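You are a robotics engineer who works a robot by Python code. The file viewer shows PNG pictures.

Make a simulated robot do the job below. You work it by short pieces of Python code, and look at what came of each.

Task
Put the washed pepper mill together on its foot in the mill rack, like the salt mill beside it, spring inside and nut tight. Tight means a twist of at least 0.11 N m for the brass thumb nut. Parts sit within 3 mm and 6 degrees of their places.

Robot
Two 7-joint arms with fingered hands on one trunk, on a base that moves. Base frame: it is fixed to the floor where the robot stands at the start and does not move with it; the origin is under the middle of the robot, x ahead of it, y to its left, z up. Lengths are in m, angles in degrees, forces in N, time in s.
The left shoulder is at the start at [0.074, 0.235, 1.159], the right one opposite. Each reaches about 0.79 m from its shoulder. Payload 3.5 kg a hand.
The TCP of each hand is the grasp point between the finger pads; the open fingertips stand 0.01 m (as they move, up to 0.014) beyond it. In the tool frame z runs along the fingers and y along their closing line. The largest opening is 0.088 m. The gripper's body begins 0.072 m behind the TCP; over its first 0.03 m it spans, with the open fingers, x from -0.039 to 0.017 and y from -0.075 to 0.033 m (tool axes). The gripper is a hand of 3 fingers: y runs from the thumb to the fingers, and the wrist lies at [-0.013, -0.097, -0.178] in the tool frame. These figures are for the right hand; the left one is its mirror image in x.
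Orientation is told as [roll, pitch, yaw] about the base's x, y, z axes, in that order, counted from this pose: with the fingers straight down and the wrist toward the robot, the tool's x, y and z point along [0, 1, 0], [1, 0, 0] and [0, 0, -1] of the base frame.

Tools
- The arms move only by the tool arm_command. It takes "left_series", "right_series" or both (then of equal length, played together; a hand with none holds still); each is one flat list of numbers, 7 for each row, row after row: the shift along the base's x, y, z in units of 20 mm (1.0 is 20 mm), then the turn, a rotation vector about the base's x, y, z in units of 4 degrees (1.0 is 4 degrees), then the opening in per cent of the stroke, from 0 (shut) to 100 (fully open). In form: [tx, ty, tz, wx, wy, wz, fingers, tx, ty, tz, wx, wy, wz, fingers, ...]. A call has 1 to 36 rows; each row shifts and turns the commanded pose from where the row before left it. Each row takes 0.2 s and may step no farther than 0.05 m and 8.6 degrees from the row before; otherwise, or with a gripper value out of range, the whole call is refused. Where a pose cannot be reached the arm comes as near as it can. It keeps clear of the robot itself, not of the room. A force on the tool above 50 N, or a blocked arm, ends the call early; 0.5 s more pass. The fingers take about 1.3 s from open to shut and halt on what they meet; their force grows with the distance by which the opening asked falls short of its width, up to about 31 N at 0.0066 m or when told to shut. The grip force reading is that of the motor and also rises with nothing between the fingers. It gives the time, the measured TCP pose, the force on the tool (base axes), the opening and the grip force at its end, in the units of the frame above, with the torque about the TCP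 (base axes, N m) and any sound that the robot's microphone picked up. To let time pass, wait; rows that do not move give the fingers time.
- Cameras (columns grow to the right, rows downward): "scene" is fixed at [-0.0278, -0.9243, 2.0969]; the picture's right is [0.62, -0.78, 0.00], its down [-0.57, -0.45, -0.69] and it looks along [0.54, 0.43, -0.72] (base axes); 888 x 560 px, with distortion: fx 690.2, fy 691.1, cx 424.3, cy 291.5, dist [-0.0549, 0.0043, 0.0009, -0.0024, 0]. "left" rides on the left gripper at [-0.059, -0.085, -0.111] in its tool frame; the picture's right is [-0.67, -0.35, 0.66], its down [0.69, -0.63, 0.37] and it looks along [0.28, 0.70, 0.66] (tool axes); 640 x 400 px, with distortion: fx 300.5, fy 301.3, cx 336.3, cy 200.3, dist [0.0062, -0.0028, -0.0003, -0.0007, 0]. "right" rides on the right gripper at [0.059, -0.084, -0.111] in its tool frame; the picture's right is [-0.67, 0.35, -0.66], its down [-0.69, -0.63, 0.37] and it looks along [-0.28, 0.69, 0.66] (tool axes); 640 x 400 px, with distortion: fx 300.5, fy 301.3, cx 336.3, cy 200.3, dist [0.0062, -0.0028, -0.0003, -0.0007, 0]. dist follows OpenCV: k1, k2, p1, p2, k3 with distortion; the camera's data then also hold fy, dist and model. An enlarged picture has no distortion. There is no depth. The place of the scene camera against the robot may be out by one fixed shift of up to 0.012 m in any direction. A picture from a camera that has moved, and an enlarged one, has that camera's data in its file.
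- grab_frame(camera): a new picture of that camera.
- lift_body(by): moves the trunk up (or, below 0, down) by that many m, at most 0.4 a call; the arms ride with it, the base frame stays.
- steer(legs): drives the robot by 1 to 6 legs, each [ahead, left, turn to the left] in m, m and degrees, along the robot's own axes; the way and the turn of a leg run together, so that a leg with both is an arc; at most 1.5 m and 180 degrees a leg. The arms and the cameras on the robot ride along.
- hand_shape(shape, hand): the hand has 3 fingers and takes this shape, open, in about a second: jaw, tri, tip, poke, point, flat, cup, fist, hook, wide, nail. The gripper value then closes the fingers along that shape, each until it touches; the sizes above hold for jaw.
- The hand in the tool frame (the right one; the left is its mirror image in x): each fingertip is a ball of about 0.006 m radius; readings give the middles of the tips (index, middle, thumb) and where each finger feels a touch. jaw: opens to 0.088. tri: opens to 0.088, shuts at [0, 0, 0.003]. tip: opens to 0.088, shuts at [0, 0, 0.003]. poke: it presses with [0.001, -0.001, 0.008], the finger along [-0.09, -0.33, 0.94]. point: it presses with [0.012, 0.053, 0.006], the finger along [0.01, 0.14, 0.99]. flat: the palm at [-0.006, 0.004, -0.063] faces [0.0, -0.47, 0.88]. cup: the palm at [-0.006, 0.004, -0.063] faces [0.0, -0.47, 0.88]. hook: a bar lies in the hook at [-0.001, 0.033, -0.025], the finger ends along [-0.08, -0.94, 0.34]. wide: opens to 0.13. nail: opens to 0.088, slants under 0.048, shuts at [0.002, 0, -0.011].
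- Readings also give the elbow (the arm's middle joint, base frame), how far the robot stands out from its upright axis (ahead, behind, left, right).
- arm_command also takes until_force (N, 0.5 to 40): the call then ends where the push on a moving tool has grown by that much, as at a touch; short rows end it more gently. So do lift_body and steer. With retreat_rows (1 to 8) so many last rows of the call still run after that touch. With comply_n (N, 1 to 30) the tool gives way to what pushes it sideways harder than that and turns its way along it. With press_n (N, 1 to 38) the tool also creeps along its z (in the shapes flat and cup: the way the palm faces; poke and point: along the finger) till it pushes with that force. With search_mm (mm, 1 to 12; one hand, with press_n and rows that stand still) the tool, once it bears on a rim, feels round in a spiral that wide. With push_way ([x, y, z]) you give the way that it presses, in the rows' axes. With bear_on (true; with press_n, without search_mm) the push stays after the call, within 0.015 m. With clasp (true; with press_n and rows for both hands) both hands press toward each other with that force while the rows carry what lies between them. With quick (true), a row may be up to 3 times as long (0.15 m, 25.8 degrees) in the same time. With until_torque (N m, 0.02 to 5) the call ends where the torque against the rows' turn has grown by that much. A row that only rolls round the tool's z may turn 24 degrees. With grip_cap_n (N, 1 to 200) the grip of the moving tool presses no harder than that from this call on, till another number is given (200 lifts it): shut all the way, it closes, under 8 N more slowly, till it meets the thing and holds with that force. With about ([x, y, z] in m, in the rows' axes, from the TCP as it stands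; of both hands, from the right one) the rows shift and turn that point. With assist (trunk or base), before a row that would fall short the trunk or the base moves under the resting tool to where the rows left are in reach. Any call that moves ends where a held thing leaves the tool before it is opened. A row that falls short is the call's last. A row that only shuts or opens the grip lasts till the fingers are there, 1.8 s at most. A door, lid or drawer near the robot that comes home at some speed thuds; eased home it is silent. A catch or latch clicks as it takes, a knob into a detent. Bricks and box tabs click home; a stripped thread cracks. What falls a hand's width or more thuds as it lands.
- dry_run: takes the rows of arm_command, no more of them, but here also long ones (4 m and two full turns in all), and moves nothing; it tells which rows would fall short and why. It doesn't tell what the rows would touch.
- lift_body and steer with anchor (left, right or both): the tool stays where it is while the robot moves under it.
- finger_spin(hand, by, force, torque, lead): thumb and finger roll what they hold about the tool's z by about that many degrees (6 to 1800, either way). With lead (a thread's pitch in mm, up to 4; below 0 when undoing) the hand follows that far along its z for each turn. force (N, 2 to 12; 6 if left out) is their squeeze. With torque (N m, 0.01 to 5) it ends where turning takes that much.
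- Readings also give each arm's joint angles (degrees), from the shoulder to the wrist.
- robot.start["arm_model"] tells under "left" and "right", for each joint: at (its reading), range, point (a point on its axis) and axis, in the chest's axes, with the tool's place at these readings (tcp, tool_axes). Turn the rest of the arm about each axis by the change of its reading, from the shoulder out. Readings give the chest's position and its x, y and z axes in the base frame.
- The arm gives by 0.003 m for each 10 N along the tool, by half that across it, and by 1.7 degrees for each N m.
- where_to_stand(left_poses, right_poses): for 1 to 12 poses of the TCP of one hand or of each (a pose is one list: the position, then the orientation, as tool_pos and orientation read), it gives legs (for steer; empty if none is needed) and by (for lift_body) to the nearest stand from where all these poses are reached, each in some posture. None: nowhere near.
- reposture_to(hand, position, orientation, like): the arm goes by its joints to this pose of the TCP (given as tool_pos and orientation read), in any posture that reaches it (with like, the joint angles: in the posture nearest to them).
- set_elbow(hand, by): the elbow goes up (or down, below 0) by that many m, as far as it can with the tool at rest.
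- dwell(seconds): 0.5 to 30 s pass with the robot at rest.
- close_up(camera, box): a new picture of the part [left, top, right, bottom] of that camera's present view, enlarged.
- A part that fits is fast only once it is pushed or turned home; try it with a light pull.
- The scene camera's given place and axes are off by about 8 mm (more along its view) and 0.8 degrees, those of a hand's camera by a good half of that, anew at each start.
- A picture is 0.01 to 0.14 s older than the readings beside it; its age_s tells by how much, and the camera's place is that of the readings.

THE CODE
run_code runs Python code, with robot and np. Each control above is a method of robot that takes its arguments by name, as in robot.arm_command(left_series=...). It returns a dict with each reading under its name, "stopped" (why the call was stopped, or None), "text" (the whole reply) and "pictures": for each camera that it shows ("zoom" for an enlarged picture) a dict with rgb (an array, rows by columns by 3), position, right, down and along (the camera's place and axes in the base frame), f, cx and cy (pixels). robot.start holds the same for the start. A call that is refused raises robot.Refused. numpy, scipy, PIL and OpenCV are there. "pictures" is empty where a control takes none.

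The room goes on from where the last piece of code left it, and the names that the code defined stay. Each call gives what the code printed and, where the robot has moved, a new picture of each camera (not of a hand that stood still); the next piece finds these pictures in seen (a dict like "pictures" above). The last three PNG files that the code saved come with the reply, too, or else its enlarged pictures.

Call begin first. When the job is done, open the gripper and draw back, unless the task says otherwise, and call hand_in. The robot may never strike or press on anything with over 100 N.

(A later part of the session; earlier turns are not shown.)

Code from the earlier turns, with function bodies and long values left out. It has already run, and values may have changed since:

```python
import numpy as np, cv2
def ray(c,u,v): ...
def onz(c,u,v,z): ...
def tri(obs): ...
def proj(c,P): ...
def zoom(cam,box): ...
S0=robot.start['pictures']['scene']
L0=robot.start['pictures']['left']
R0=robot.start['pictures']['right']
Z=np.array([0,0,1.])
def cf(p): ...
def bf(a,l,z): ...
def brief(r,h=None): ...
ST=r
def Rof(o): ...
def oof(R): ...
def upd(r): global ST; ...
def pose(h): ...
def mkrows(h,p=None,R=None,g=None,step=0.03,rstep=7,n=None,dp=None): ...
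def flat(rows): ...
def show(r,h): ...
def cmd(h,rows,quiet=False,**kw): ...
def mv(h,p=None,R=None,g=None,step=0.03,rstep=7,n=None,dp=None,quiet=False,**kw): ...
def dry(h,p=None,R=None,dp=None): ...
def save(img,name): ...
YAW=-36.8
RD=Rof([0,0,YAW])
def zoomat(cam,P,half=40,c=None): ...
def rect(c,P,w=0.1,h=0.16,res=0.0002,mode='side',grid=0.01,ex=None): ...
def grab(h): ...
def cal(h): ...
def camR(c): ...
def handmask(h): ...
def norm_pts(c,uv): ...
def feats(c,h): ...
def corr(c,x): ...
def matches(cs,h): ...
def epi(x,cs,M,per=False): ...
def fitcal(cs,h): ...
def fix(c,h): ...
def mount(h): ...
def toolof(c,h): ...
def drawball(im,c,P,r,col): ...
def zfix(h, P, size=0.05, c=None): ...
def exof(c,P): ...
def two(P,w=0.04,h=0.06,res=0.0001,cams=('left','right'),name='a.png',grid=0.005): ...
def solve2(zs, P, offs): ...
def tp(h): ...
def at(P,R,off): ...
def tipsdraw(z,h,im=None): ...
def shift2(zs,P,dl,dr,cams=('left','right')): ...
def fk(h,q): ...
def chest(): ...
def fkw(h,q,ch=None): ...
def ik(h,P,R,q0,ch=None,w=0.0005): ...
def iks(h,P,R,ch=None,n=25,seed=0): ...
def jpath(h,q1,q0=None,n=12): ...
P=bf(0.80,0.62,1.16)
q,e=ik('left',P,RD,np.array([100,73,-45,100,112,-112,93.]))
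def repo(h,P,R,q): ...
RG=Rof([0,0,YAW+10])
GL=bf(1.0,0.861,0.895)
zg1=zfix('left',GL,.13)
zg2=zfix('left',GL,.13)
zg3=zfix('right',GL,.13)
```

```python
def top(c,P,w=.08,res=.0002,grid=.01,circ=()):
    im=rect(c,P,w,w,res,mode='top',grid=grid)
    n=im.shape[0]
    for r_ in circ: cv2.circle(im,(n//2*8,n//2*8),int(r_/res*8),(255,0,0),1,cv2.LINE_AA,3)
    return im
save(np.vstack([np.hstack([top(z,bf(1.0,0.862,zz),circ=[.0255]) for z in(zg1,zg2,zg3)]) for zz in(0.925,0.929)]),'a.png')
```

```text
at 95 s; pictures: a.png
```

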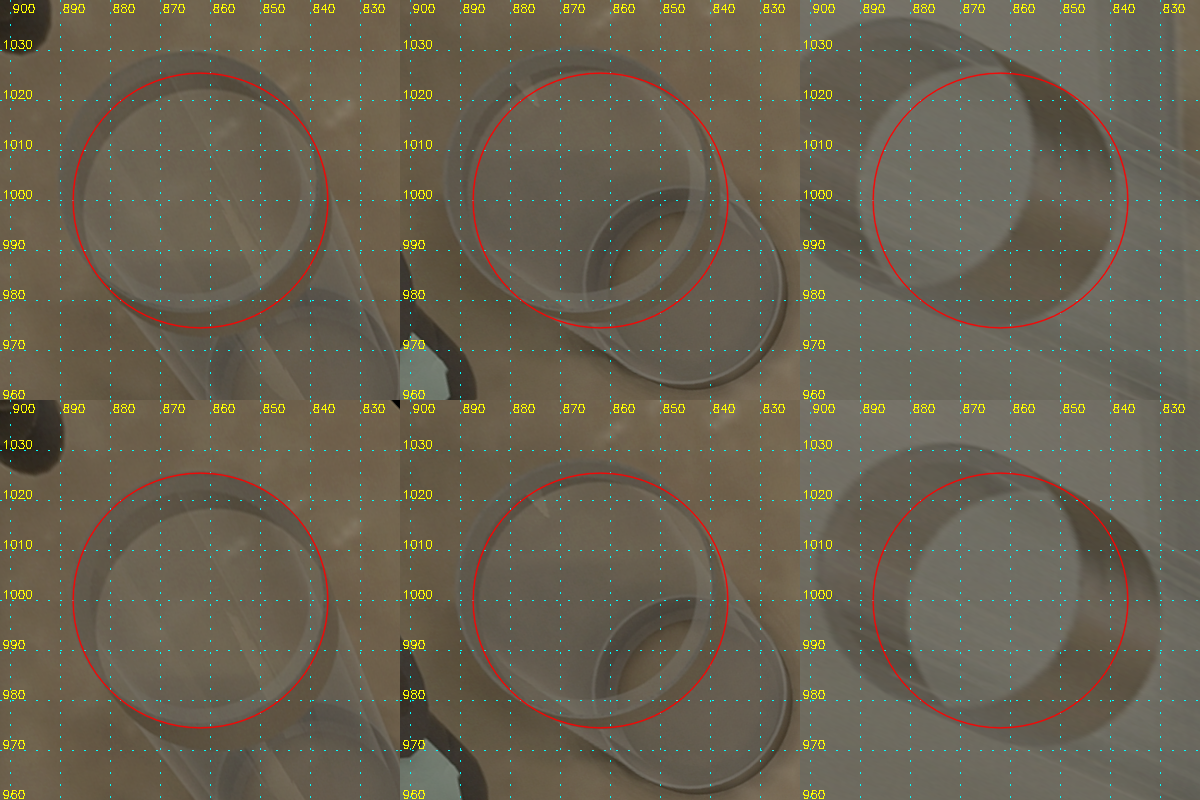

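```python
GT=bf(1.001,0.864,0.929)
tg=at(GT-Z*0.012,RG,[0.001,0,0.003])
mv('left',tg+Z*0.03,RG,step=.012)
mv('left',tg,RG,step=.006,until_force=4)
print(ST['left_joint angles'],cf(ST['left_elbow']),cf(tp('left')[0]),cf(tg))
zg2=zfix('left',GT,.11);zg3=zfix('right',GT,.13)
save(np.hstack([top(zg2,GT,circ=[.0255]),rect(zg3,GT,.12,.08,.0002)]),'a.png')
save(tipsdraw(zg2,'left'),'b.png')
```

```text
left t 96.8 cf [1.0005 0.861  0.9488] o [0.1, 0.1, -27.1] F [0.1, 0.3, -1.3] T [0.03, 0.0, -0.02] gap 0.0869 gf 0.1 | stopped: None ["left joints allow a turn about the tool's z of: [10.0, -70.0]"] {}
left t 98.2 cf [1.0009 0.8617 0.9369] o [0.2, 0.0, -26.9] F [0.0, 0.3, -0.1] T [0.03, -0.02, -0.01] gap 0.0869 gf 0.0 | stopped: stopped in row 4 (left hand): the force on the tool changed by as much as was asked; the commanded pose now lies on the row's line, as far along as the tool got ["left joints allow a turn about the tool's z of: [10.0, -70.0]", "stopped in row 4 (left hand): the force on the tool changed by as much as was asked; the commanded pose now lies on the row's line, as far along as the tool got"] {}
[82.8, 70.5, -36.3, 40.0, 96.7, -80.9, 17.6] [0.6357 0.7543 1.0535] [1.0008 0.8615 0.9364] [1.0012 0.863  0.92  ]
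at 98 s; pictures: scene, left, a.png, b.png
```

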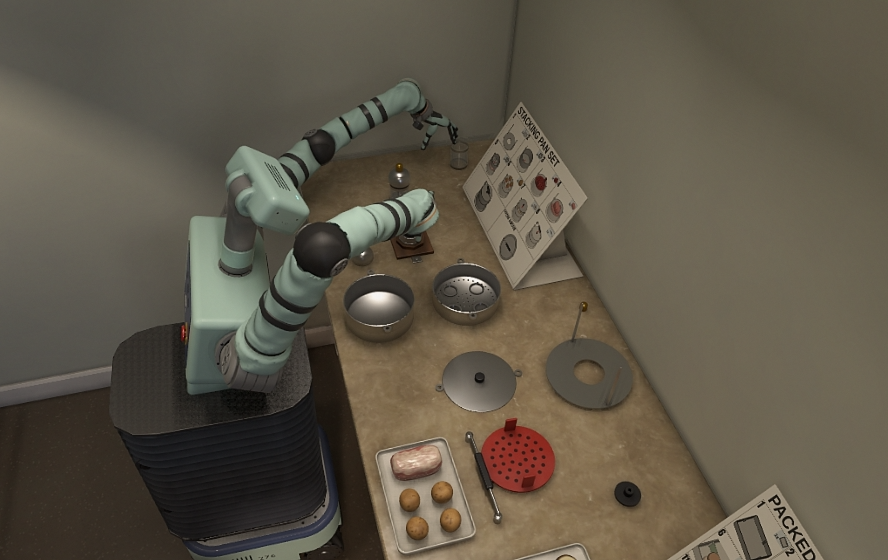

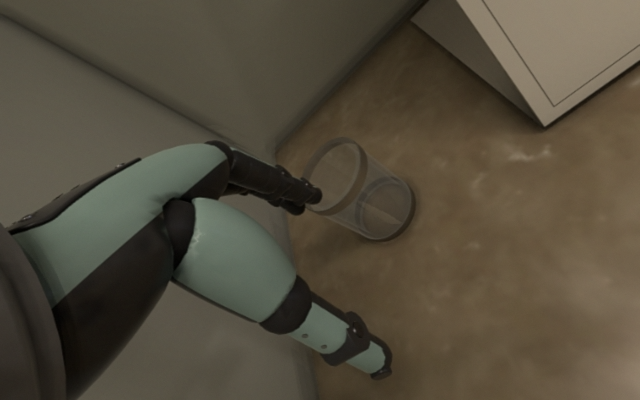

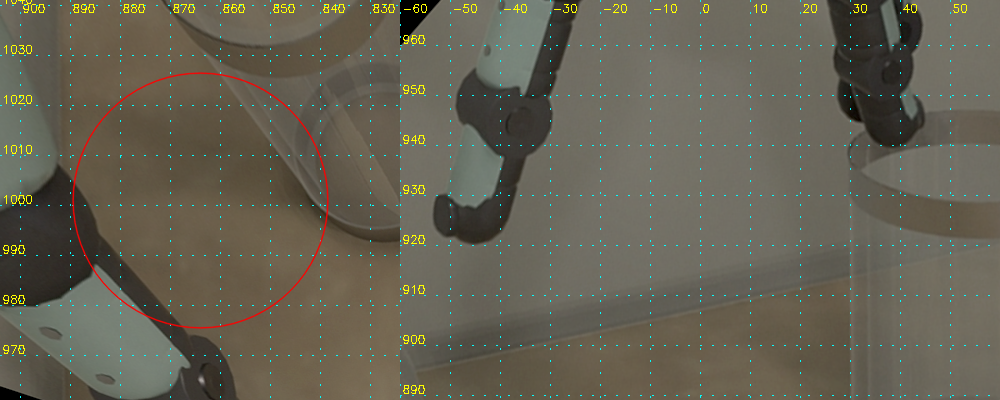

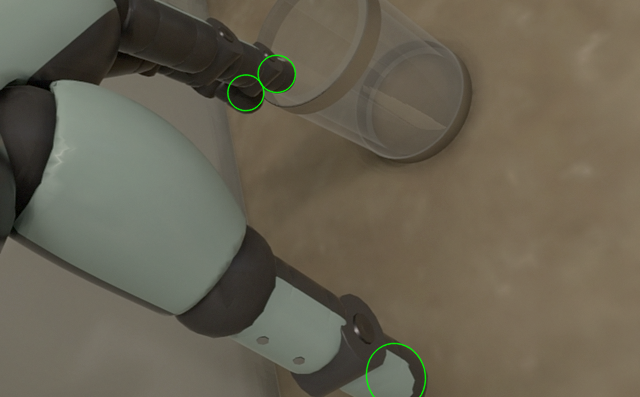

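```python
mv('left',dp=Z*0.05,step=.01)
upd(robot.dwell(seconds=1.5))
s=grab('scene')
d=np.abs(s['rgb'].astype(int)-S0['rgb'].astype(int)).max(2)
save(np.hstack([s['rgb'][100:560,300:740],np.dstack([np.clip(d*4,0,255).astype(np.uint8)]*3)[100:560,300:740]]),'b.png')
GT=bf(1.057,0.856,0.929)
zg2=zfix('left',GT,.13);zg3=zfix('right',GT,.13)
save(np.hstack([top(zg2,GT,circ=[.0255]),rect(zg3,GT,.12,.08,.0002)]),'a.png')
```

```text
left t 99.8 cf [1.0004 0.8604 0.9868] o [0.2, 0.1, -26.9] F [0.4, -0.4, 0.7] T [-0.02, 0.01, 0.04] gap 0.0867 gf 0.2 | stopped: None ["left joints allow a turn about the tool's z of: [10.0, -60.0]"] {}
at 101 s; pictures: scene, left, b.png, a.png
```

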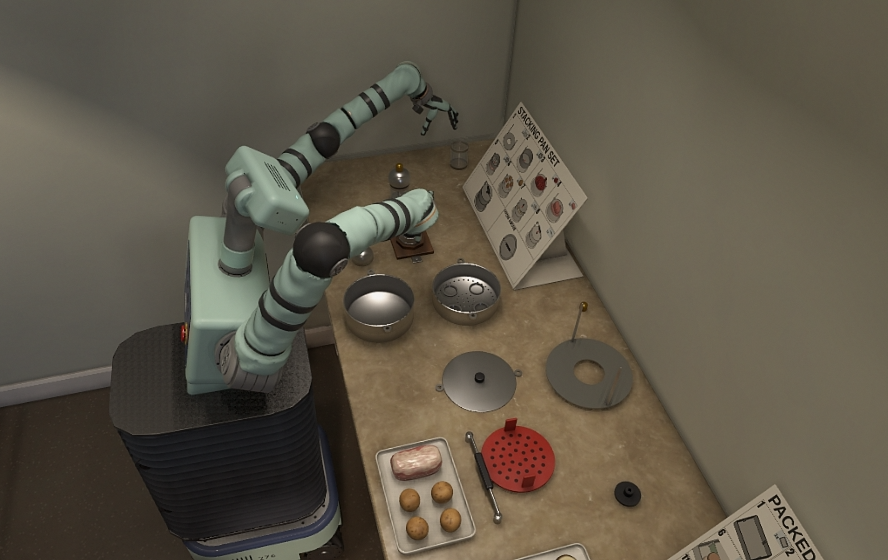

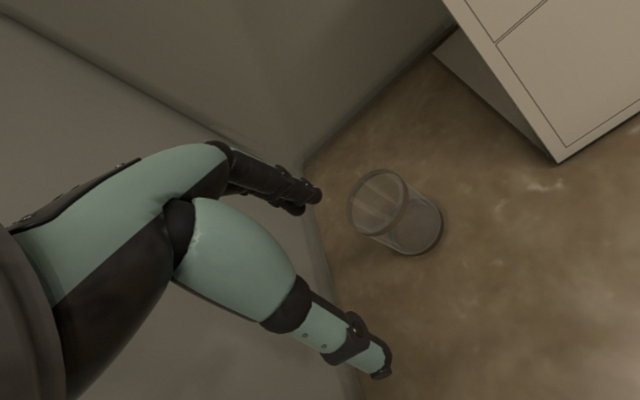

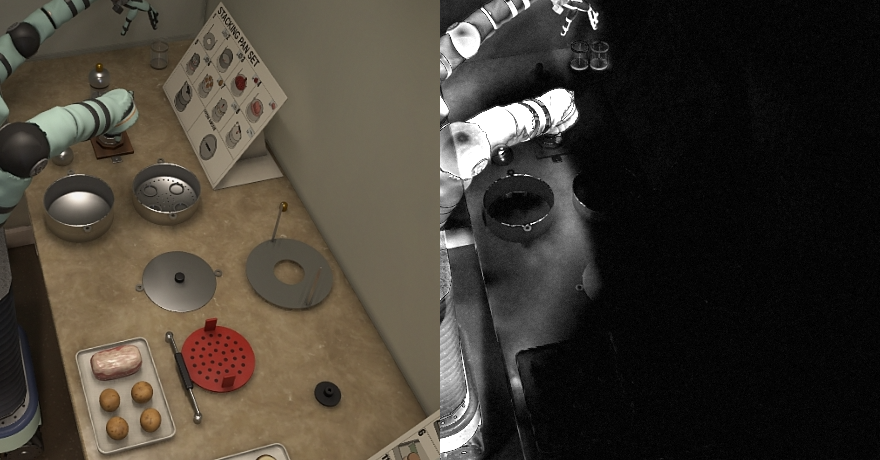

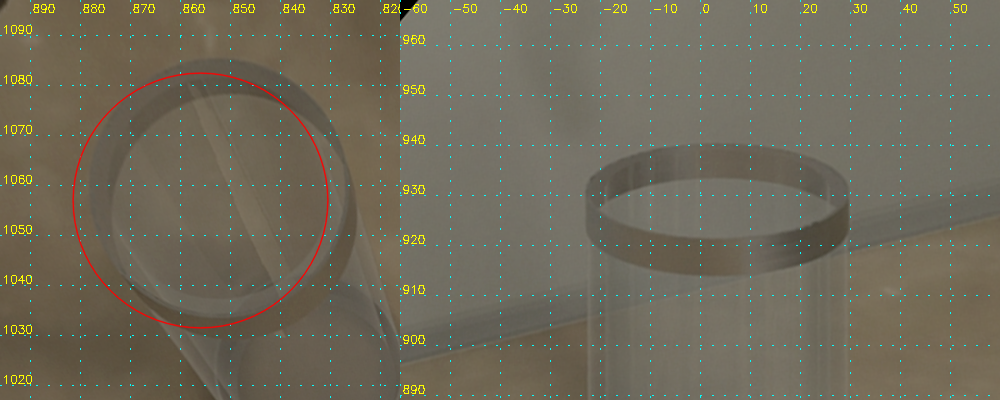

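```python
GT=bf(1.0595,0.8525,0.929)
for yaw in(10,25):
    Rg=Rof([0,0,YAW+yaw]);tg=at(GT-Z*0.012,Rg,[0.001,0,0.003])
    rows=mkrows('left',tg+Z*0.06,Rg)
    print(yaw,robot.dry_run(left_series=flat(rows+[[0,0,-1,0,0,0,100]]*3))['text'])
print(ST['trunk travel left (down, up)'])
```

```text
10 left hand would fall short: row 1, 2, 3 (row 1: the arm is stretched; short by 0.007 m and 0.0 degrees; no clear posture reaches the last pose from here; it does with the base 0.1 m ahead and 0.0 to the left; it does with the tool turned by [9.0, -28.0, 0.0] degrees about the base axes; with assist the robot looks for a place from which the rows are in reach)
left fingertips at the last pose, as now bent (base frame): [[1.397, 0.023, 0.918], [1.407, 0.034, 0.918], [1.313, 0.071, 0.92]]
25 left hand would fall short: row 2, 3 (row 2: the arm is stretched; short by 0.021 m and 5.0 degrees; the last pose is in reach with the trunk moved by -0.1 m; with assist the robot looks for a place from which the rows are in reach)
left fingertips at the last pose, as now bent (base frame): [[1.403, 0.034, 0.918], [1.41, 0.047, 0.918], [1.309, 0.058, 0.92]]
[-0.128, 0.327]
at 101 s; pictures: scene
```

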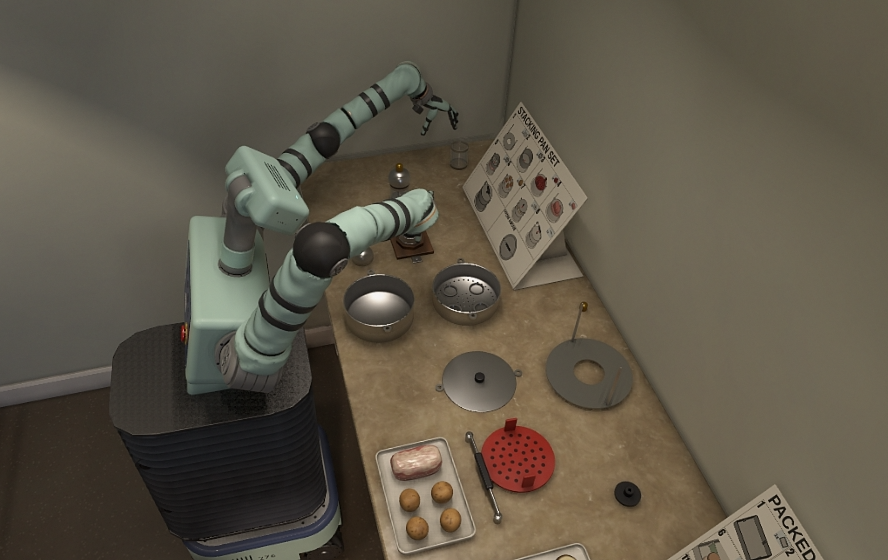

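```python
print([cf(onz(fix(R0,'right'),u,v,.857))[:2] for u,v in[(222,90),(262,215),(300,330)]],[cf(onz(fix(L0,'left'),u,v,.857))[:2] for u,v in[(600,53),(400,128)]])
r=upd(robot.steer(legs=[[0.022,0.035,0]],anchor='both'));print(r['stopped'],cf([*ST['robot x, y, heading'][:2],0]),ST['robot x, y, heading'])
r=upd(robot.lift_body(by=-0.03,anchor='both'));show(r,'left');show(r,'right');print(ST['left_joint angles'],ST['right_joint angles'],cf(ST['left_elbow']))
for yaw in(10,25):
    Rg=Rof([0,0,YAW+yaw]);tg=at(GT-Z*0.012,Rg,[0.001,0,0.003])
    rows=mkrows('left',tg+Z*0.06,Rg)
    print(yaw,robot.dry_run(left_series=flat(rows+[[0,0,-1,0,0,0,100]]*3))['text'])
```

```text
[array([0.5913, 0.4758]), array([0.5985, 0.2363]), array([0.6067, 0.0436])] [array([0.5924, 0.3441]), array([0.5911, 0.622 ])]
None [0.3418 0.3306 0.    ] [0.4717, 0.06, -36.6]
left t 104.4 cf [0.9989 0.8604 0.9875] o [0.2, 0.1, -26.9] F [0.0, -0.3, -0.5] T [0.0, 0.0, -0.02] gap 0.0868 gf 0.1 | stopped: None ['right hand out of reach, approached as far as the arm can: row 1'] {}
right t 104.4 cf [0.8312 0.38   1.0796] o [0.3, -15.2, 27.8] F [0.0, 0.1, -0.7] T [0.0, -0.02, 0.0] gap 0.0875 gf 0.0 | stopped: None ['right hand out of reach, approached as far as the arm can: row 1'] {}
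[82.1, 77.6, -35.0, 57.2, 100.5, -90.3, 32.8] [170.4, 48.6, -135.4, 107.0, -163.0, -21.6, -43.4] [0.6339 0.81   1.0677]
10 every row is in reach
left fingertips at the last pose, as now bent (base frame): [[1.399, 0.022, 0.917], [1.409, 0.033, 0.917], [1.315, 0.07, 0.919]]
25 every row is in reach
left fingertips at the last pose, as now bent (base frame): [[1.404, 0.033, 0.917], [1.411, 0.046, 0.917], [1.31, 0.058, 0.919]]
at 104 s; pictures: scene
```

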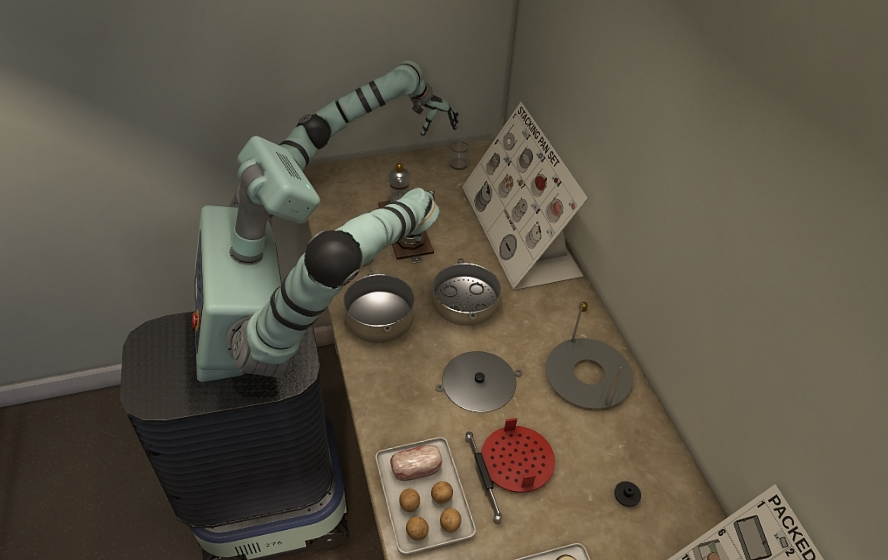

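```python
tg=at(GT-Z*0.012,RG,[0.001,0,0.003])
mv('left',tg+Z*0.065,RG,step=.015)
mv('left',tg+Z*0.04,RG,step=.008,until_force=4)
print(ST['left_joint angles'],cf(ST['left_elbow']),cf(tp('left')[0]),cf(tg))
zg2=zfix('left',GT,.11);zg3=zfix('right',GT,.13)
save(np.hstack([top(zg2,GT,circ=[.0255]),rect(zg3,GT,.12,.08,.0002)]),'a.png')
```

```text
left t 105.9 cf [1.0614 0.8542 0.9852] o [0.1, 0.1, -26.9] F [0.2, 0.3, -0.5] T [-0.01, 0.04, 0.03] gap 0.0868 gf 0.0 | stopped: None ["left joints allow a turn about the tool's z of: [0.0, -40.0]"] {}
left t 107.3 cf [1.0594 0.8494 0.9599] o [0.2, 0.1, -26.9] F [0.2, -0.6, 0.2] T [0.0, 0.0, 0.0] gap 0.0868 gf 0.1 | stopped: None ["left joints allow a turn about the tool's z of: [10.0, -50.0]"] {}
[94.0, 63.2, -39.9, 31.9, 92.5, -83.4, 19.9] [0.6968 0.7526 1.0688] [1.0602 0.8494 0.9588] [1.0597 0.8515 0.92  ]
at 107 s; pictures: scene, left, a.png
```

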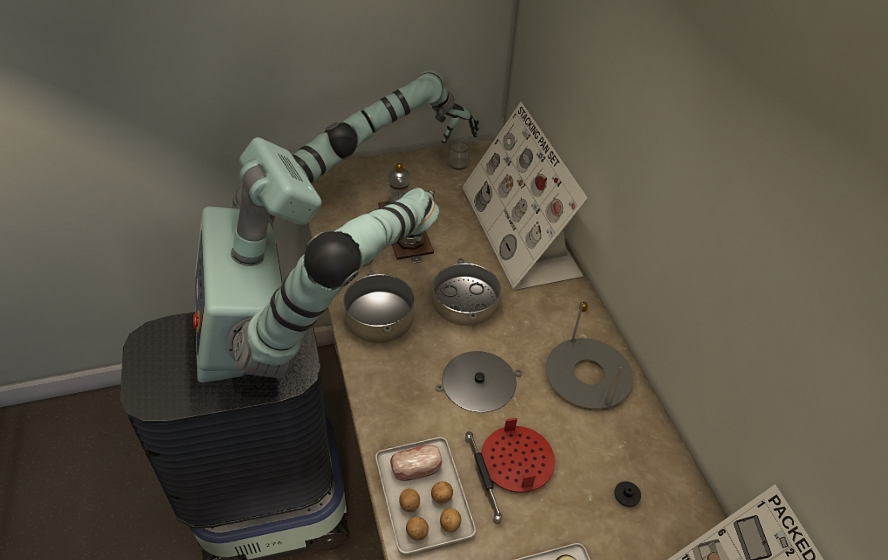

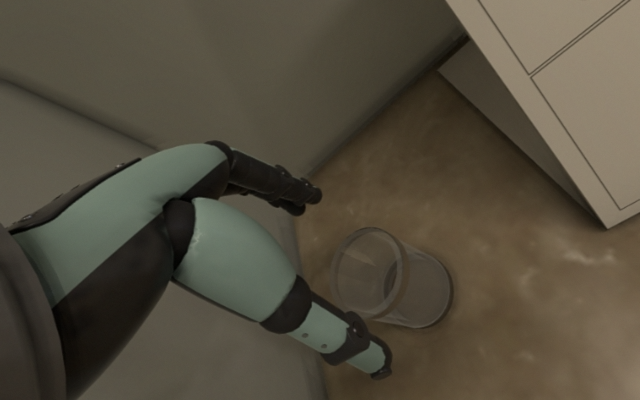

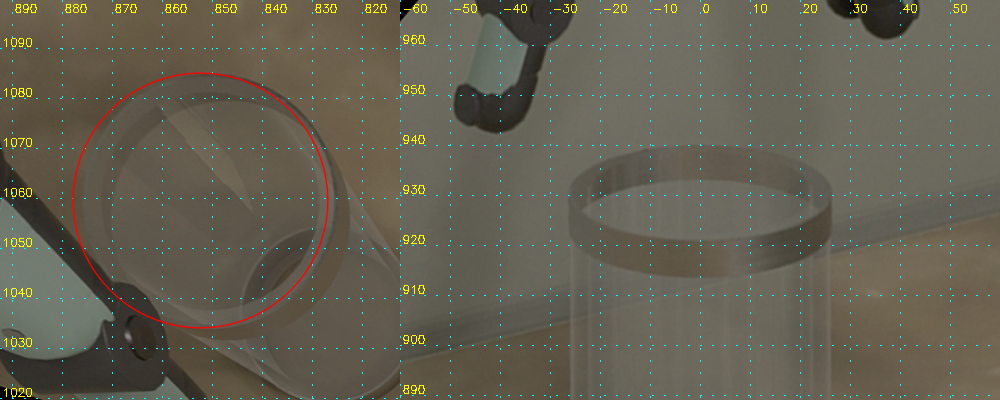

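```python
GT=bf(1.0595,0.8515,0.929)
tg=at(GT-Z*0.013,RG,[0.001,0,0.003])
mv('left',tg,RG,step=.006,until_force=3)
print(ST['left_joint angles'],cf(ST['left_elbow']),cf(tp('left')[0]),cf(tg))
zg2=zfix('left',GT,.11);zg3=zfix('right',GT,.13)
save(np.hstack([top(zg2,GT,circ=[.0255]),rect(zg3,GT,.12,.08,.0002)]),'a.png')
```

```text
left t 109.4 cf [1.0587 0.8508 0.918 ] o [-0.1, -0.2, -27.0] F [0.3, 0.0, 0.0] T [-0.02, 0.02, 0.0] gap 0.0868 gf 0.1 | stopped: None ["left joints allow a turn about the tool's z of: [10.0, -60.0]"] {}
[86.8, 64.4, -38.9, 37.5, 92.1, -78.5, 20.9] [0.6853 0.7649 1.0412] [1.0595 0.8506 0.9188] [1.0597 0.8505 0.919 ]
at 109 s; pictures: scene, left, a.png
```

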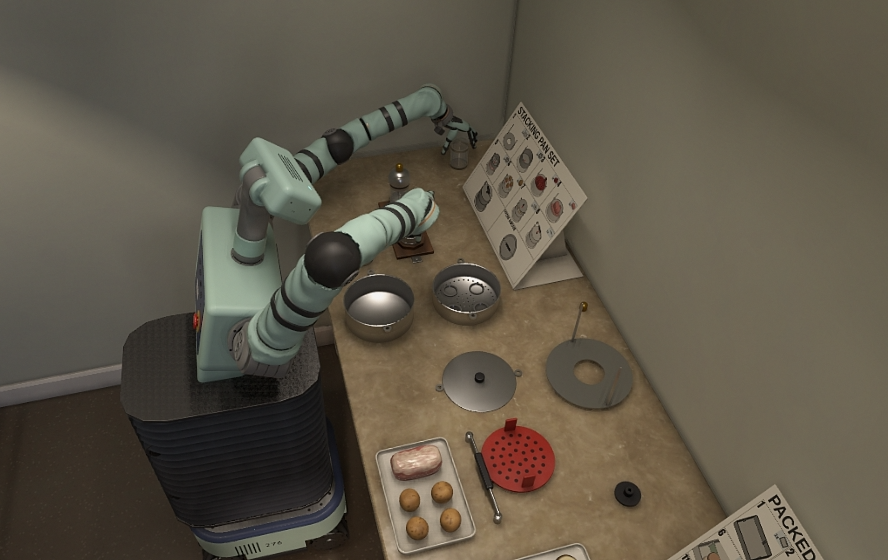

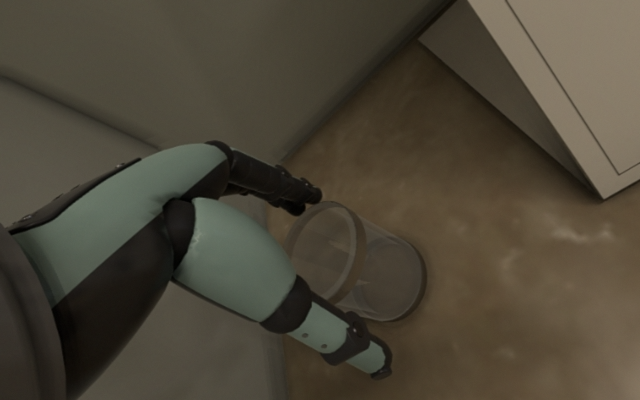

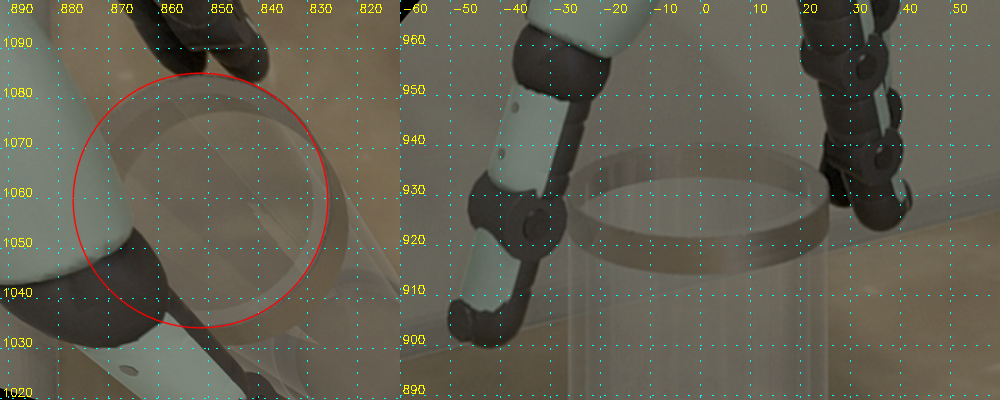

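```python
cmd('left',[[0,0,0,0,0,0,72]],grip_cap_n=7)
cmd('left',[[0,0,0,0,0,0,0]]*3,grip_cap_n=7)
print(ST['left_fingertips'])
cmd('left',[[0,0,0,0,0,0,0]]*2,grip_cap_n=9)
mv('left',dp=Z*0.012,step=.003)
print(ST['left_fingertips'])
GL=bf(1.0595,0.8515,0.905)
zg=two(GL,w=.1,h=.12,res=.0002,grid=.01)
```

```text
left t 110.3 cf [1.0587 0.8508 0.9179] o [-0.1, -0.2, -27.0] F [-0.1, -0.3, -0.3] T [-0.03, 0.01, -0.01] gap 0.0616 gf 0.2 | stopped: None ["left joints allow a turn about the tool's z of: [10.0, -60.0]"] {'left_mean force': [0.33, 0.03, -0.02]}
left t 111.9 cf [1.0588 0.8508 0.9178] o [-0.1, -0.2, -27.0] F [-0.1, 0.1, 0.5] T [-0.02, -0.01, 0.0] gap 0.0451 gf 7.2 | stopped: None ["left joints allow a turn about the tool's z of: [10.0, -60.0]"] {'left_mean force': [0.07, -0.17, 0.19], 'left_touch': [[-0.005, 0.0252, 0.0027], [0.0075, 0.0237, 0.0025], [-0.0005, -0.0261, 0.0019]]}
[[-0.0055, 0.0283, 0.0023], [0.0093, 0.0286, 0.0029], [-0.0003, -0.0312, 0.0013]]
left t 112.6 cf [1.0588 0.8507 0.9181] o [-0.1, -0.3, -27.0] F [-0.4, -0.3, -0.3] T [-0.01, -0.02, 0.0] gap 0.0448 gf 9.3 | stopped: None ["left joints allow a turn about the tool's z of: [10.0, -60.0]"] {'left_mean force': [-0.08, 0.13, 0.24], 'left_touch': [[-0.0038, 0.0247, 0.0047], [0.0084, 0.0245, 0.0037], [0.0002, -0.0257, 0.0032]]}
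left t 114.0 cf [1.0589 0.8517 0.9298] o [-0.2, -0.2, -27.0] F [0.0, -0.3, 0.1] T [-0.02, 0.02, 0.0] gap 0.0444 gf 8.9 | stopped: None ["left joints allow a turn about the tool's z of: [10.0, -50.0]"] {'left_touch': [[-0.0051, 0.0243, 0.0032], [0.008, 0.0246, 0.0045], [0.0, -0.0263, 0.003]]}
[[-0.0049, 0.0284, 0.004], [0.01, 0.0284, 0.0035], [-0.0003, -0.0303, 0.003]]
left ex(cf) [ 0.715  -0.6991] elev 50.9 dist 0.173
right ex(cf) [ 0.8586 -0.5126] elev 21.9 dist 0.685
at 114 s; pictures: scene, left, a.png
```

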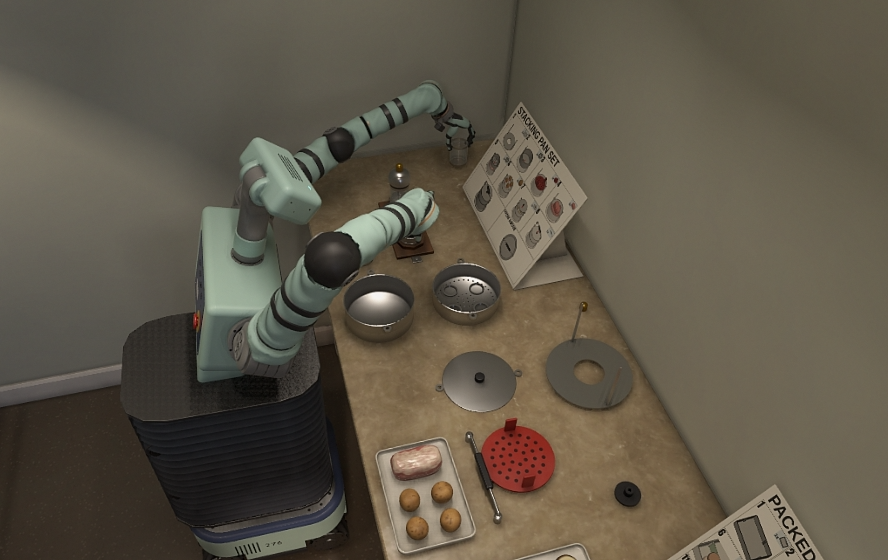

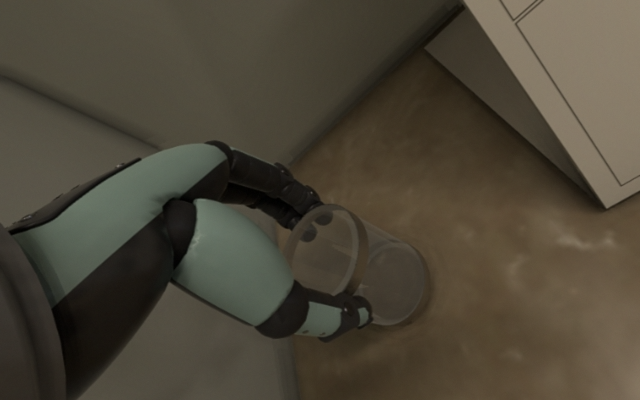

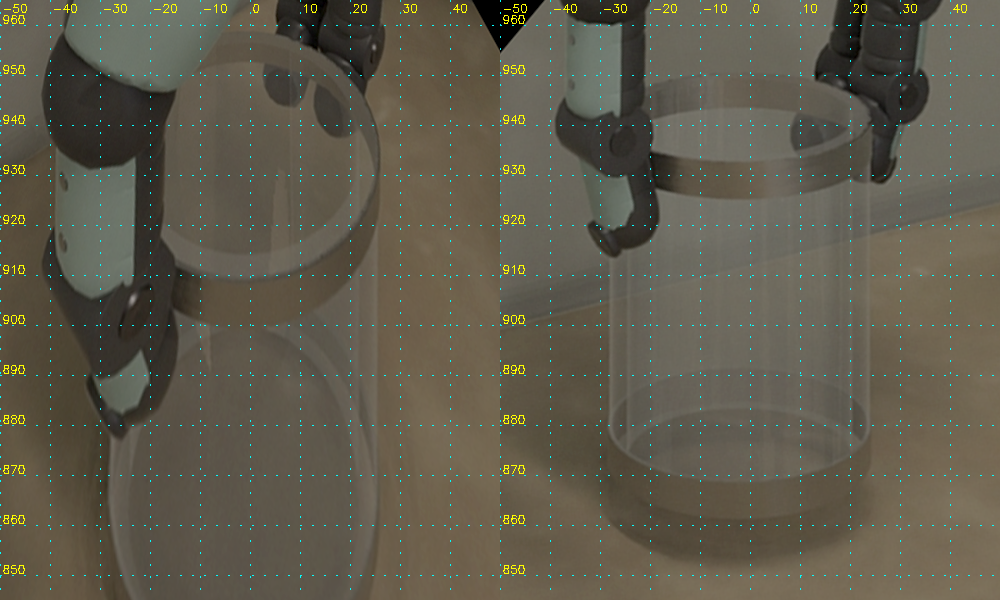

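```python
mv('left',bf(1.03,0.845,0.98),RG,step=.012)
mv('left',bf(0.90,0.79,1.10),Rof([0,0,YAW]),step=.02)
mv('left',bf(0.86,0.72,1.14),Rof([0,0,YAW-10]),step=.02)
r=upd(robot.lift_body(by=0.10,anchor='both'));show(r,'left')
r=upd(robot.steer(legs=[[-0.04,-0.04,0]],anchor='both'));print(r['stopped'],cf([*ST['robot x, y, heading'][:2],0]),ST['robot x, y, heading'])
show(r,'left');show(r,'right');print(ST['left_joint angles'],ST['right_joint angles'],cf(ST['left_elbow']))
RP=Rof([0,0,YAW-20])
rows=mkrows('left',bf(0.84,0.547,1.12),RP)
print(robot.dry_run(left_series=flat(rows+[[0,0,-1,0,0,0,0]]*8))['text'])
```

```text
left t 115.4 cf [1.029  0.8431 0.9803] o [-0.1, -0.3, -26.5] F [-0.2, 0.3, -1.9] T [-0.01, 0.0, -0.01] gap 0.0444 gf 9.2 | stopped: None ["left joints allow a turn about the tool's z of: [20.0, -70.0]"] {'left_touch': [[-0.0049, 0.0249, 0.0029], [0.0084, 0.0231, 0.0037], [-0.0001, -0.0261, 0.0034]]}
left t 117.9 cf [0.9019 0.7911 1.1003] o [-0.3, 0.2, -36.6] F [-0.3, 0.6, -0.8] T [-0.04, -0.01, -0.02] gap 0.0448 gf 9.1 | stopped: None ["left joints allow a turn about the tool's z of: [60.0, -110.0]"] {'left_touch': [[-0.0052, 0.0234, 0.0029], [0.0081, 0.0249, 0.0033], [-0.0021, -0.0254, 0.0023]]}
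left t 119.4 cf [0.8595 0.7207 1.1405] o [0.3, 0.1, -46.8] F [-0.1, 0.5, -0.3] T [-0.01, 0.01, 0.02] gap 0.0448 gf 9.1 | stopped: None ["left joints allow a turn about the tool's z of: [40.0, -110.0]"] {'left_touch': [[-0.0045, 0.0249, 0.0023], [0.009, 0.0236, 0.0034], [-0.001, -0.0264, 0.0025]]}
left t 121.5 cf [0.8603 0.7204 1.1382] o [0.2, 0.2, -46.8] F [-0.2, -0.1, -0.7] T [0.01, 0.01, 0.03] gap 0.0446 gf 9.2 | stopped: None [] {'left_touch': [[-0.0052, 0.0236, 0.0029], [0.008, 0.0237, 0.0034], [-0.0013, -0.0263, 0.003]]}
None [0.3002 0.2939 0.    ] [0.4164, 0.0555, -36.7]
left t 123.7 cf [0.8584 0.7213 1.1411] o [0.3, 0.2, -46.8] F [-0.2, 0.3, 0.0] T [-0.03, 0.01, -0.03] gap 0.0446 gf 9.3 | stopped: None [] {'left_touch': [[-0.0051, 0.024, 0.0033], [0.0079, 0.0239, 0.0036], [-0.0005, -0.026, 0.003]]}
right t 123.7 cf [0.8329 0.3798 1.0797] o [0.3, -15.2, 27.8] F [0.1, -0.4, -0.1] T [0.03, 0.01, 0.0] gap 0.0875 gf 0.0 | stopped: None [] {}
[71.8, 84.9, -34.1, 82.9, 117.1, -94.4, 34.9] [137.6, 35.9, -125.9, 91.6, -161.9, -13.7, -58.3] [0.5079 0.795  1.1947]
every row is in reach
left fingertips at the last pose, as now bent (base frame): [[1.013, -0.092, 0.955], [1.024, -0.084, 0.956], [0.985, -0.04, 0.956]]
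at 124 s; pictures: scene, left
```

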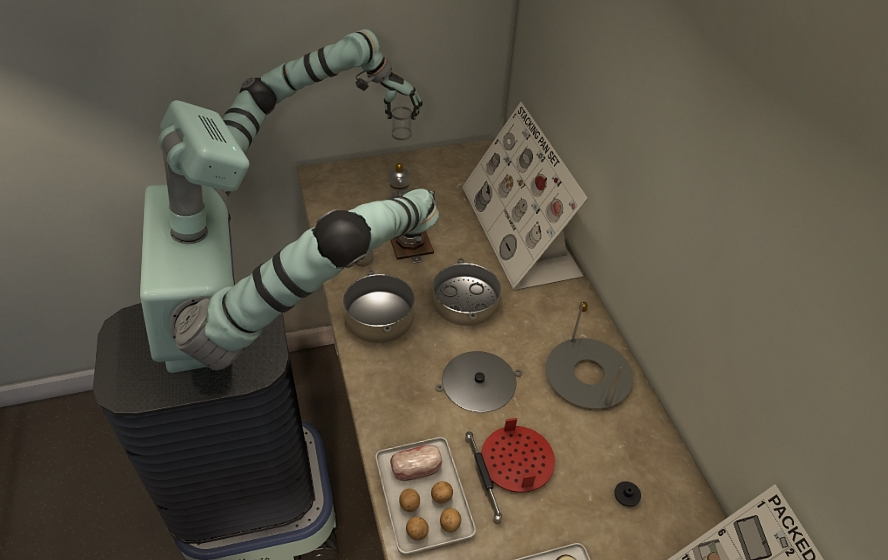

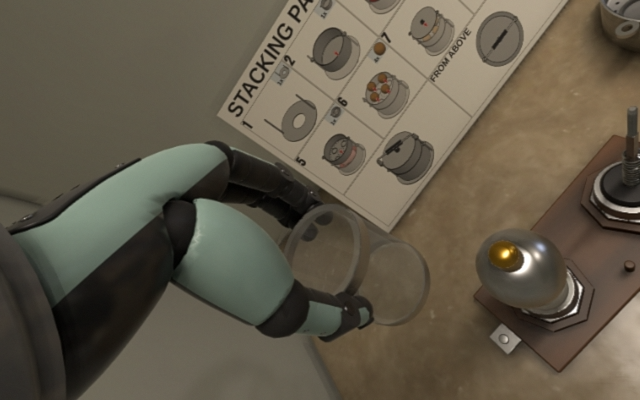

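```python
GB=np.array([0.0,-0.001,0.059])
mv('left',at(bf(0.8402,0.547,1.07),RP,GB),RP,step=.02)
mv('left',at(bf(0.8402,0.547,1.035),RP,GB),RP,step=.01)
PT=bf(0.8402,0.547,1.04)
za=two(PT,w=.1,h=.15,res=.0002,grid=.01)
```

```text
left t 126.1 cf [0.8414 0.5463 1.1292] o [-0.1, -0.3, -56.9] F [0.4, -0.7, -1.0] T [0.0, -0.02, -0.03] gap 0.0446 gf 9.3 | stopped: None ["left joints allow a turn about the tool's z of: [80.0, -120.0]"] {'left_touch': [[-0.005, 0.0237, 0.003], [0.0091, 0.0244, 0.0029], [-0.0014, -0.026, 0.003]]}
left t 127.3 cf [0.8412 0.5461 1.0926] o [0.1, 0.4, -56.8] F [-0.5, -0.2, -0.5] T [0.0, 0.02, 0.02] gap 0.0446 gf 9.0 | stopped: None ["left joints allow a turn about the tool's z of: [80.0, -120.0]"] {'left_touch': [[-0.0051, 0.0243, 0.0027], [0.0075, 0.0243, 0.0027], [-0.0011, -0.026, 0.0034]]}
left ex(cf) [ 0.2825 -0.9593] elev 56.2 dist 0.194
right ex(cf) [ 0.9158 -0.4016] elev 24.7 dist 0.29
at 127 s; pictures: scene, left, a.png
```

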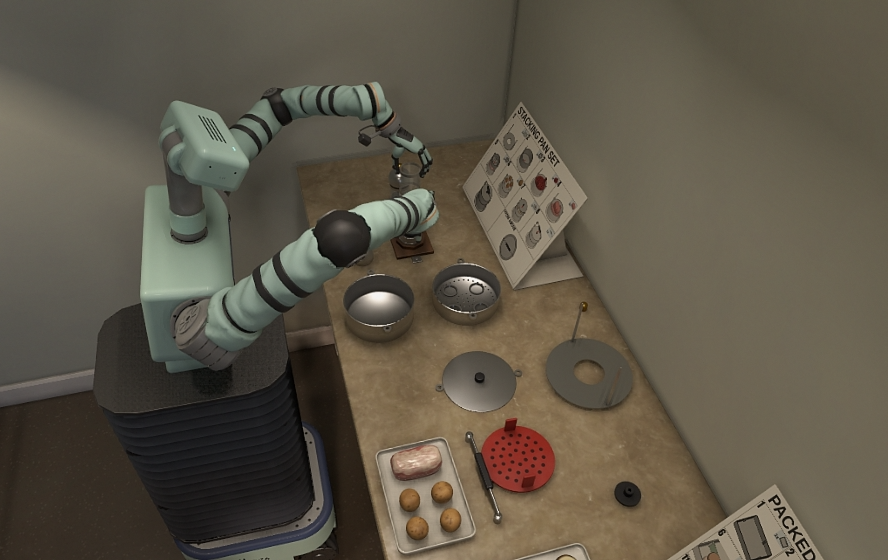

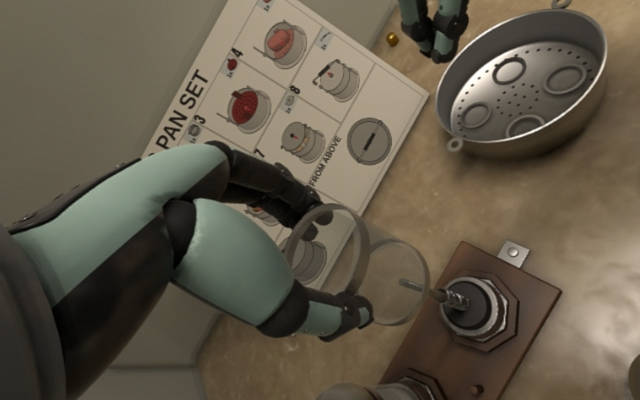

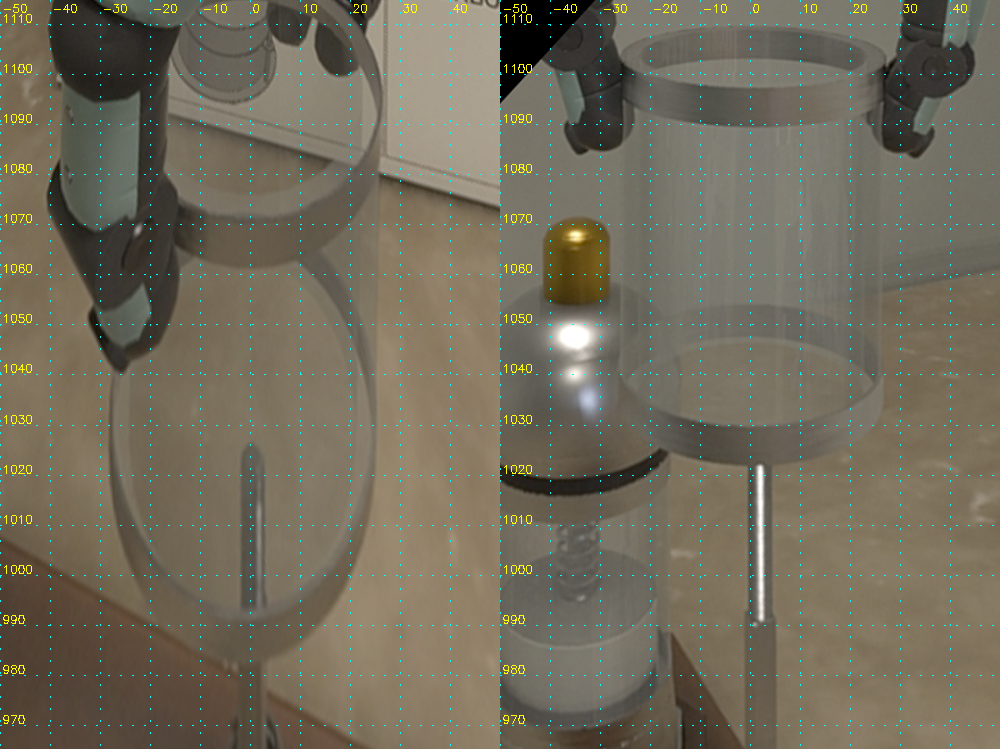

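```python
d=shift2(za,PT,2.0,1.5)
mv('left',dp=d-Z*0.06,step=.01,until_force=4)
mv('left',dp=-Z*0.055,step=.008,until_force=4)
PT=bf(0.8402,0.547,0.925)
za=two(PT,w=.09,h=.12,res=.00016,grid=.01)
```

```text
shift cf mm [ 0.8309 -1.8402  0.    ]
left t 130.8 cf [0.842  0.5451 1.0327] o [0.1, 0.4, -56.8] F [-0.8, -0.5, -1.4] T [-0.01, 0.01, -0.04] gap 0.0446 gf 9.2 | stopped: None ["left joints allow a turn about the tool's z of: [90.0, -120.0]"] {'left_touch': [[-0.0045, 0.024, 0.0036], [0.0078, 0.0238, 0.0036], [-0.0008, -0.0258, 0.0036]]}
left t 133.4 cf [0.8429 0.5452 0.9769] o [0.2, 0.4, -56.8] F [-0.2, -0.7, -0.4] T [0.01, -0.01, 0.0] gap 0.0446 gf 9.3 | stopped: None ["left joints allow a turn about the tool's z of: [100.0, -80.0]"] {'left_touch': [[-0.0058, 0.0239, 0.0028], [0.0077, 0.0241, 0.0031], [-0.0011, -0.0253, 0.0029]]}
left ex(cf) [ 0.2941 -0.9558] elev 56.7 dist 0.193
right ex(cf) [ 0.9158 -0.4016] elev 41.9 dist 0.353
at 133 s; pictures: scene, left, a.png
```

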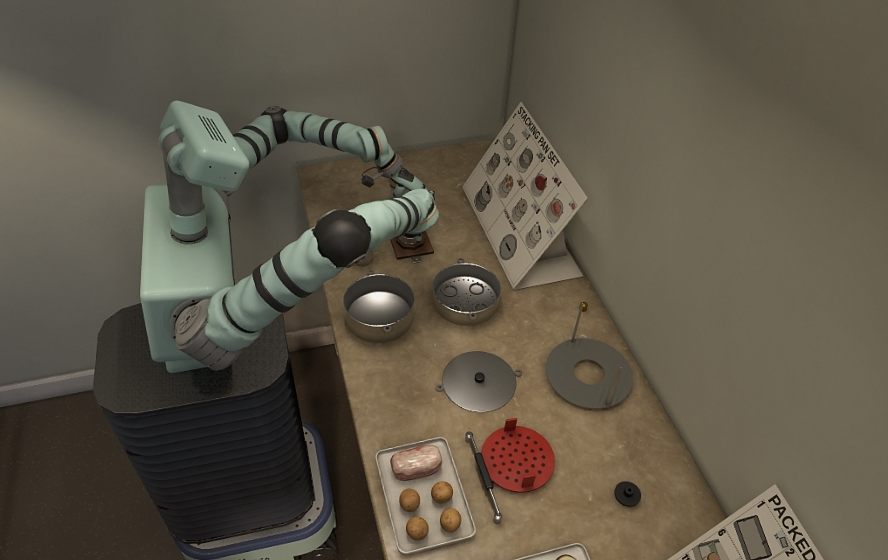

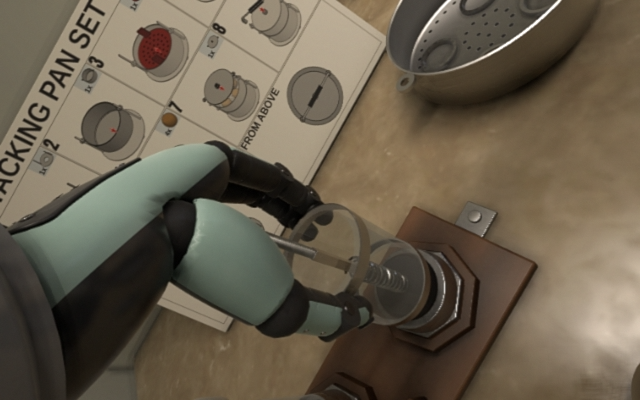

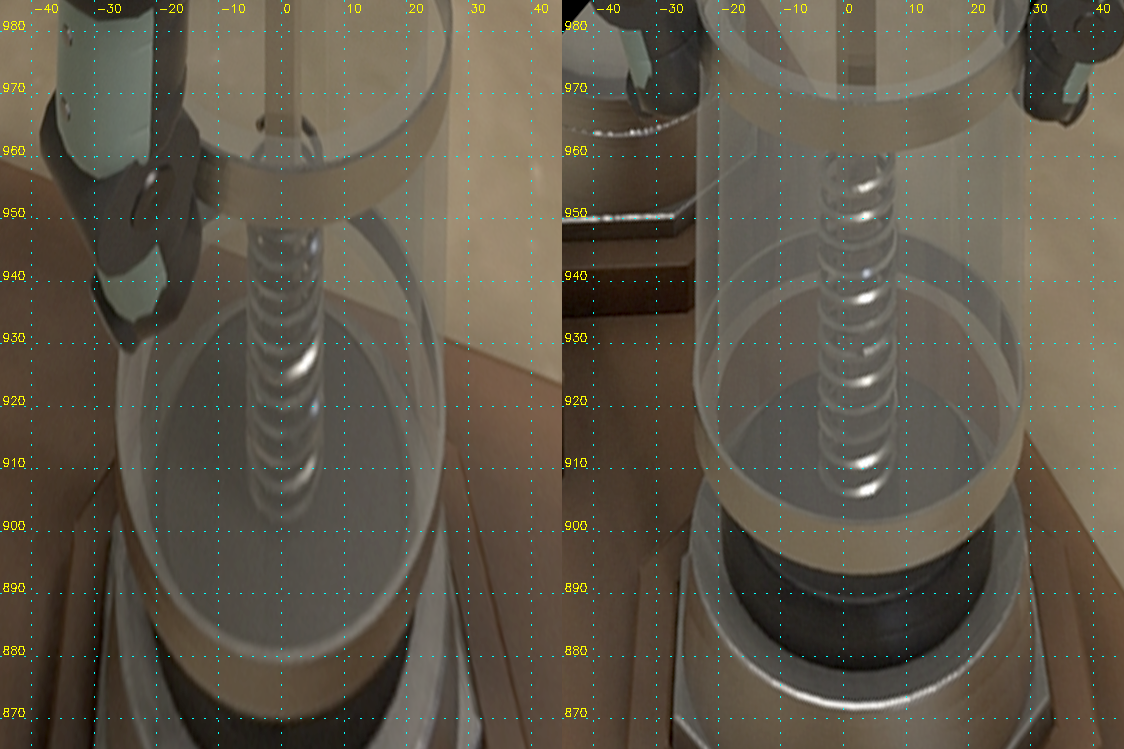

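```python
d=shift2(za,PT,0.4,-0.3)
mv('left',dp=d,n=1)
mv('left',dp=-Z*0.022,step=.0015,until_force=3)
PT=bf(0.8402,0.547,0.93)
za=two(PT,w=.09,h=.13,res=.00017,grid=.01)
```

```text
shift cf mm [-0.5908 -0.6004  0.    ]
left t 133.9 cf [0.8423 0.5442 0.9782] o [0.1, 0.4, -56.8] F [-0.1, -0.2, -0.2] T [0.02, -0.01, -0.03] gap 0.0446 gf 8.8 | stopped: None ["left joints allow a turn about the tool's z of: [100.0, -80.0]"] {'left_touch': [[-0.005, 0.0232, 0.0032], [0.0082, 0.0243, 0.0032], [-0.0006, -0.0266, 0.003]]}
left t 137.5 cf [0.8428 0.5442 0.9593] o [0.1, 0.4, -56.8] F [-0.1, 0.6, 1.2] T [-0.01, 0.0, 0.01] gap 0.0447 gf 8.9 | stopped: stopped in row 15 (left hand): the force on the tool changed by as much as was asked; the commanded pose now lies on the row's line, as far along as the tool got ["left joints allow a turn about the tool's z of: [110.0, -80.0]", "stopped in row 15 (left hand): the force on the tool changed by as much as was asked; the commanded pose now lies on the row's line, as far along as the tool got"] {'left_touch': [[-0.0053, 0.0233, 0.0026], [0.0078, 0.0245, 0.0035], [0.0007, -0.0264, 0.0034]]}
left ex(cf) [ 0.2918 -0.9565] elev 51.9 dist 0.175
right ex(cf) [ 0.9157 -0.4019] elev 41.3 dist 0.35
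at 137 s; pictures: scene, left, a.png
```

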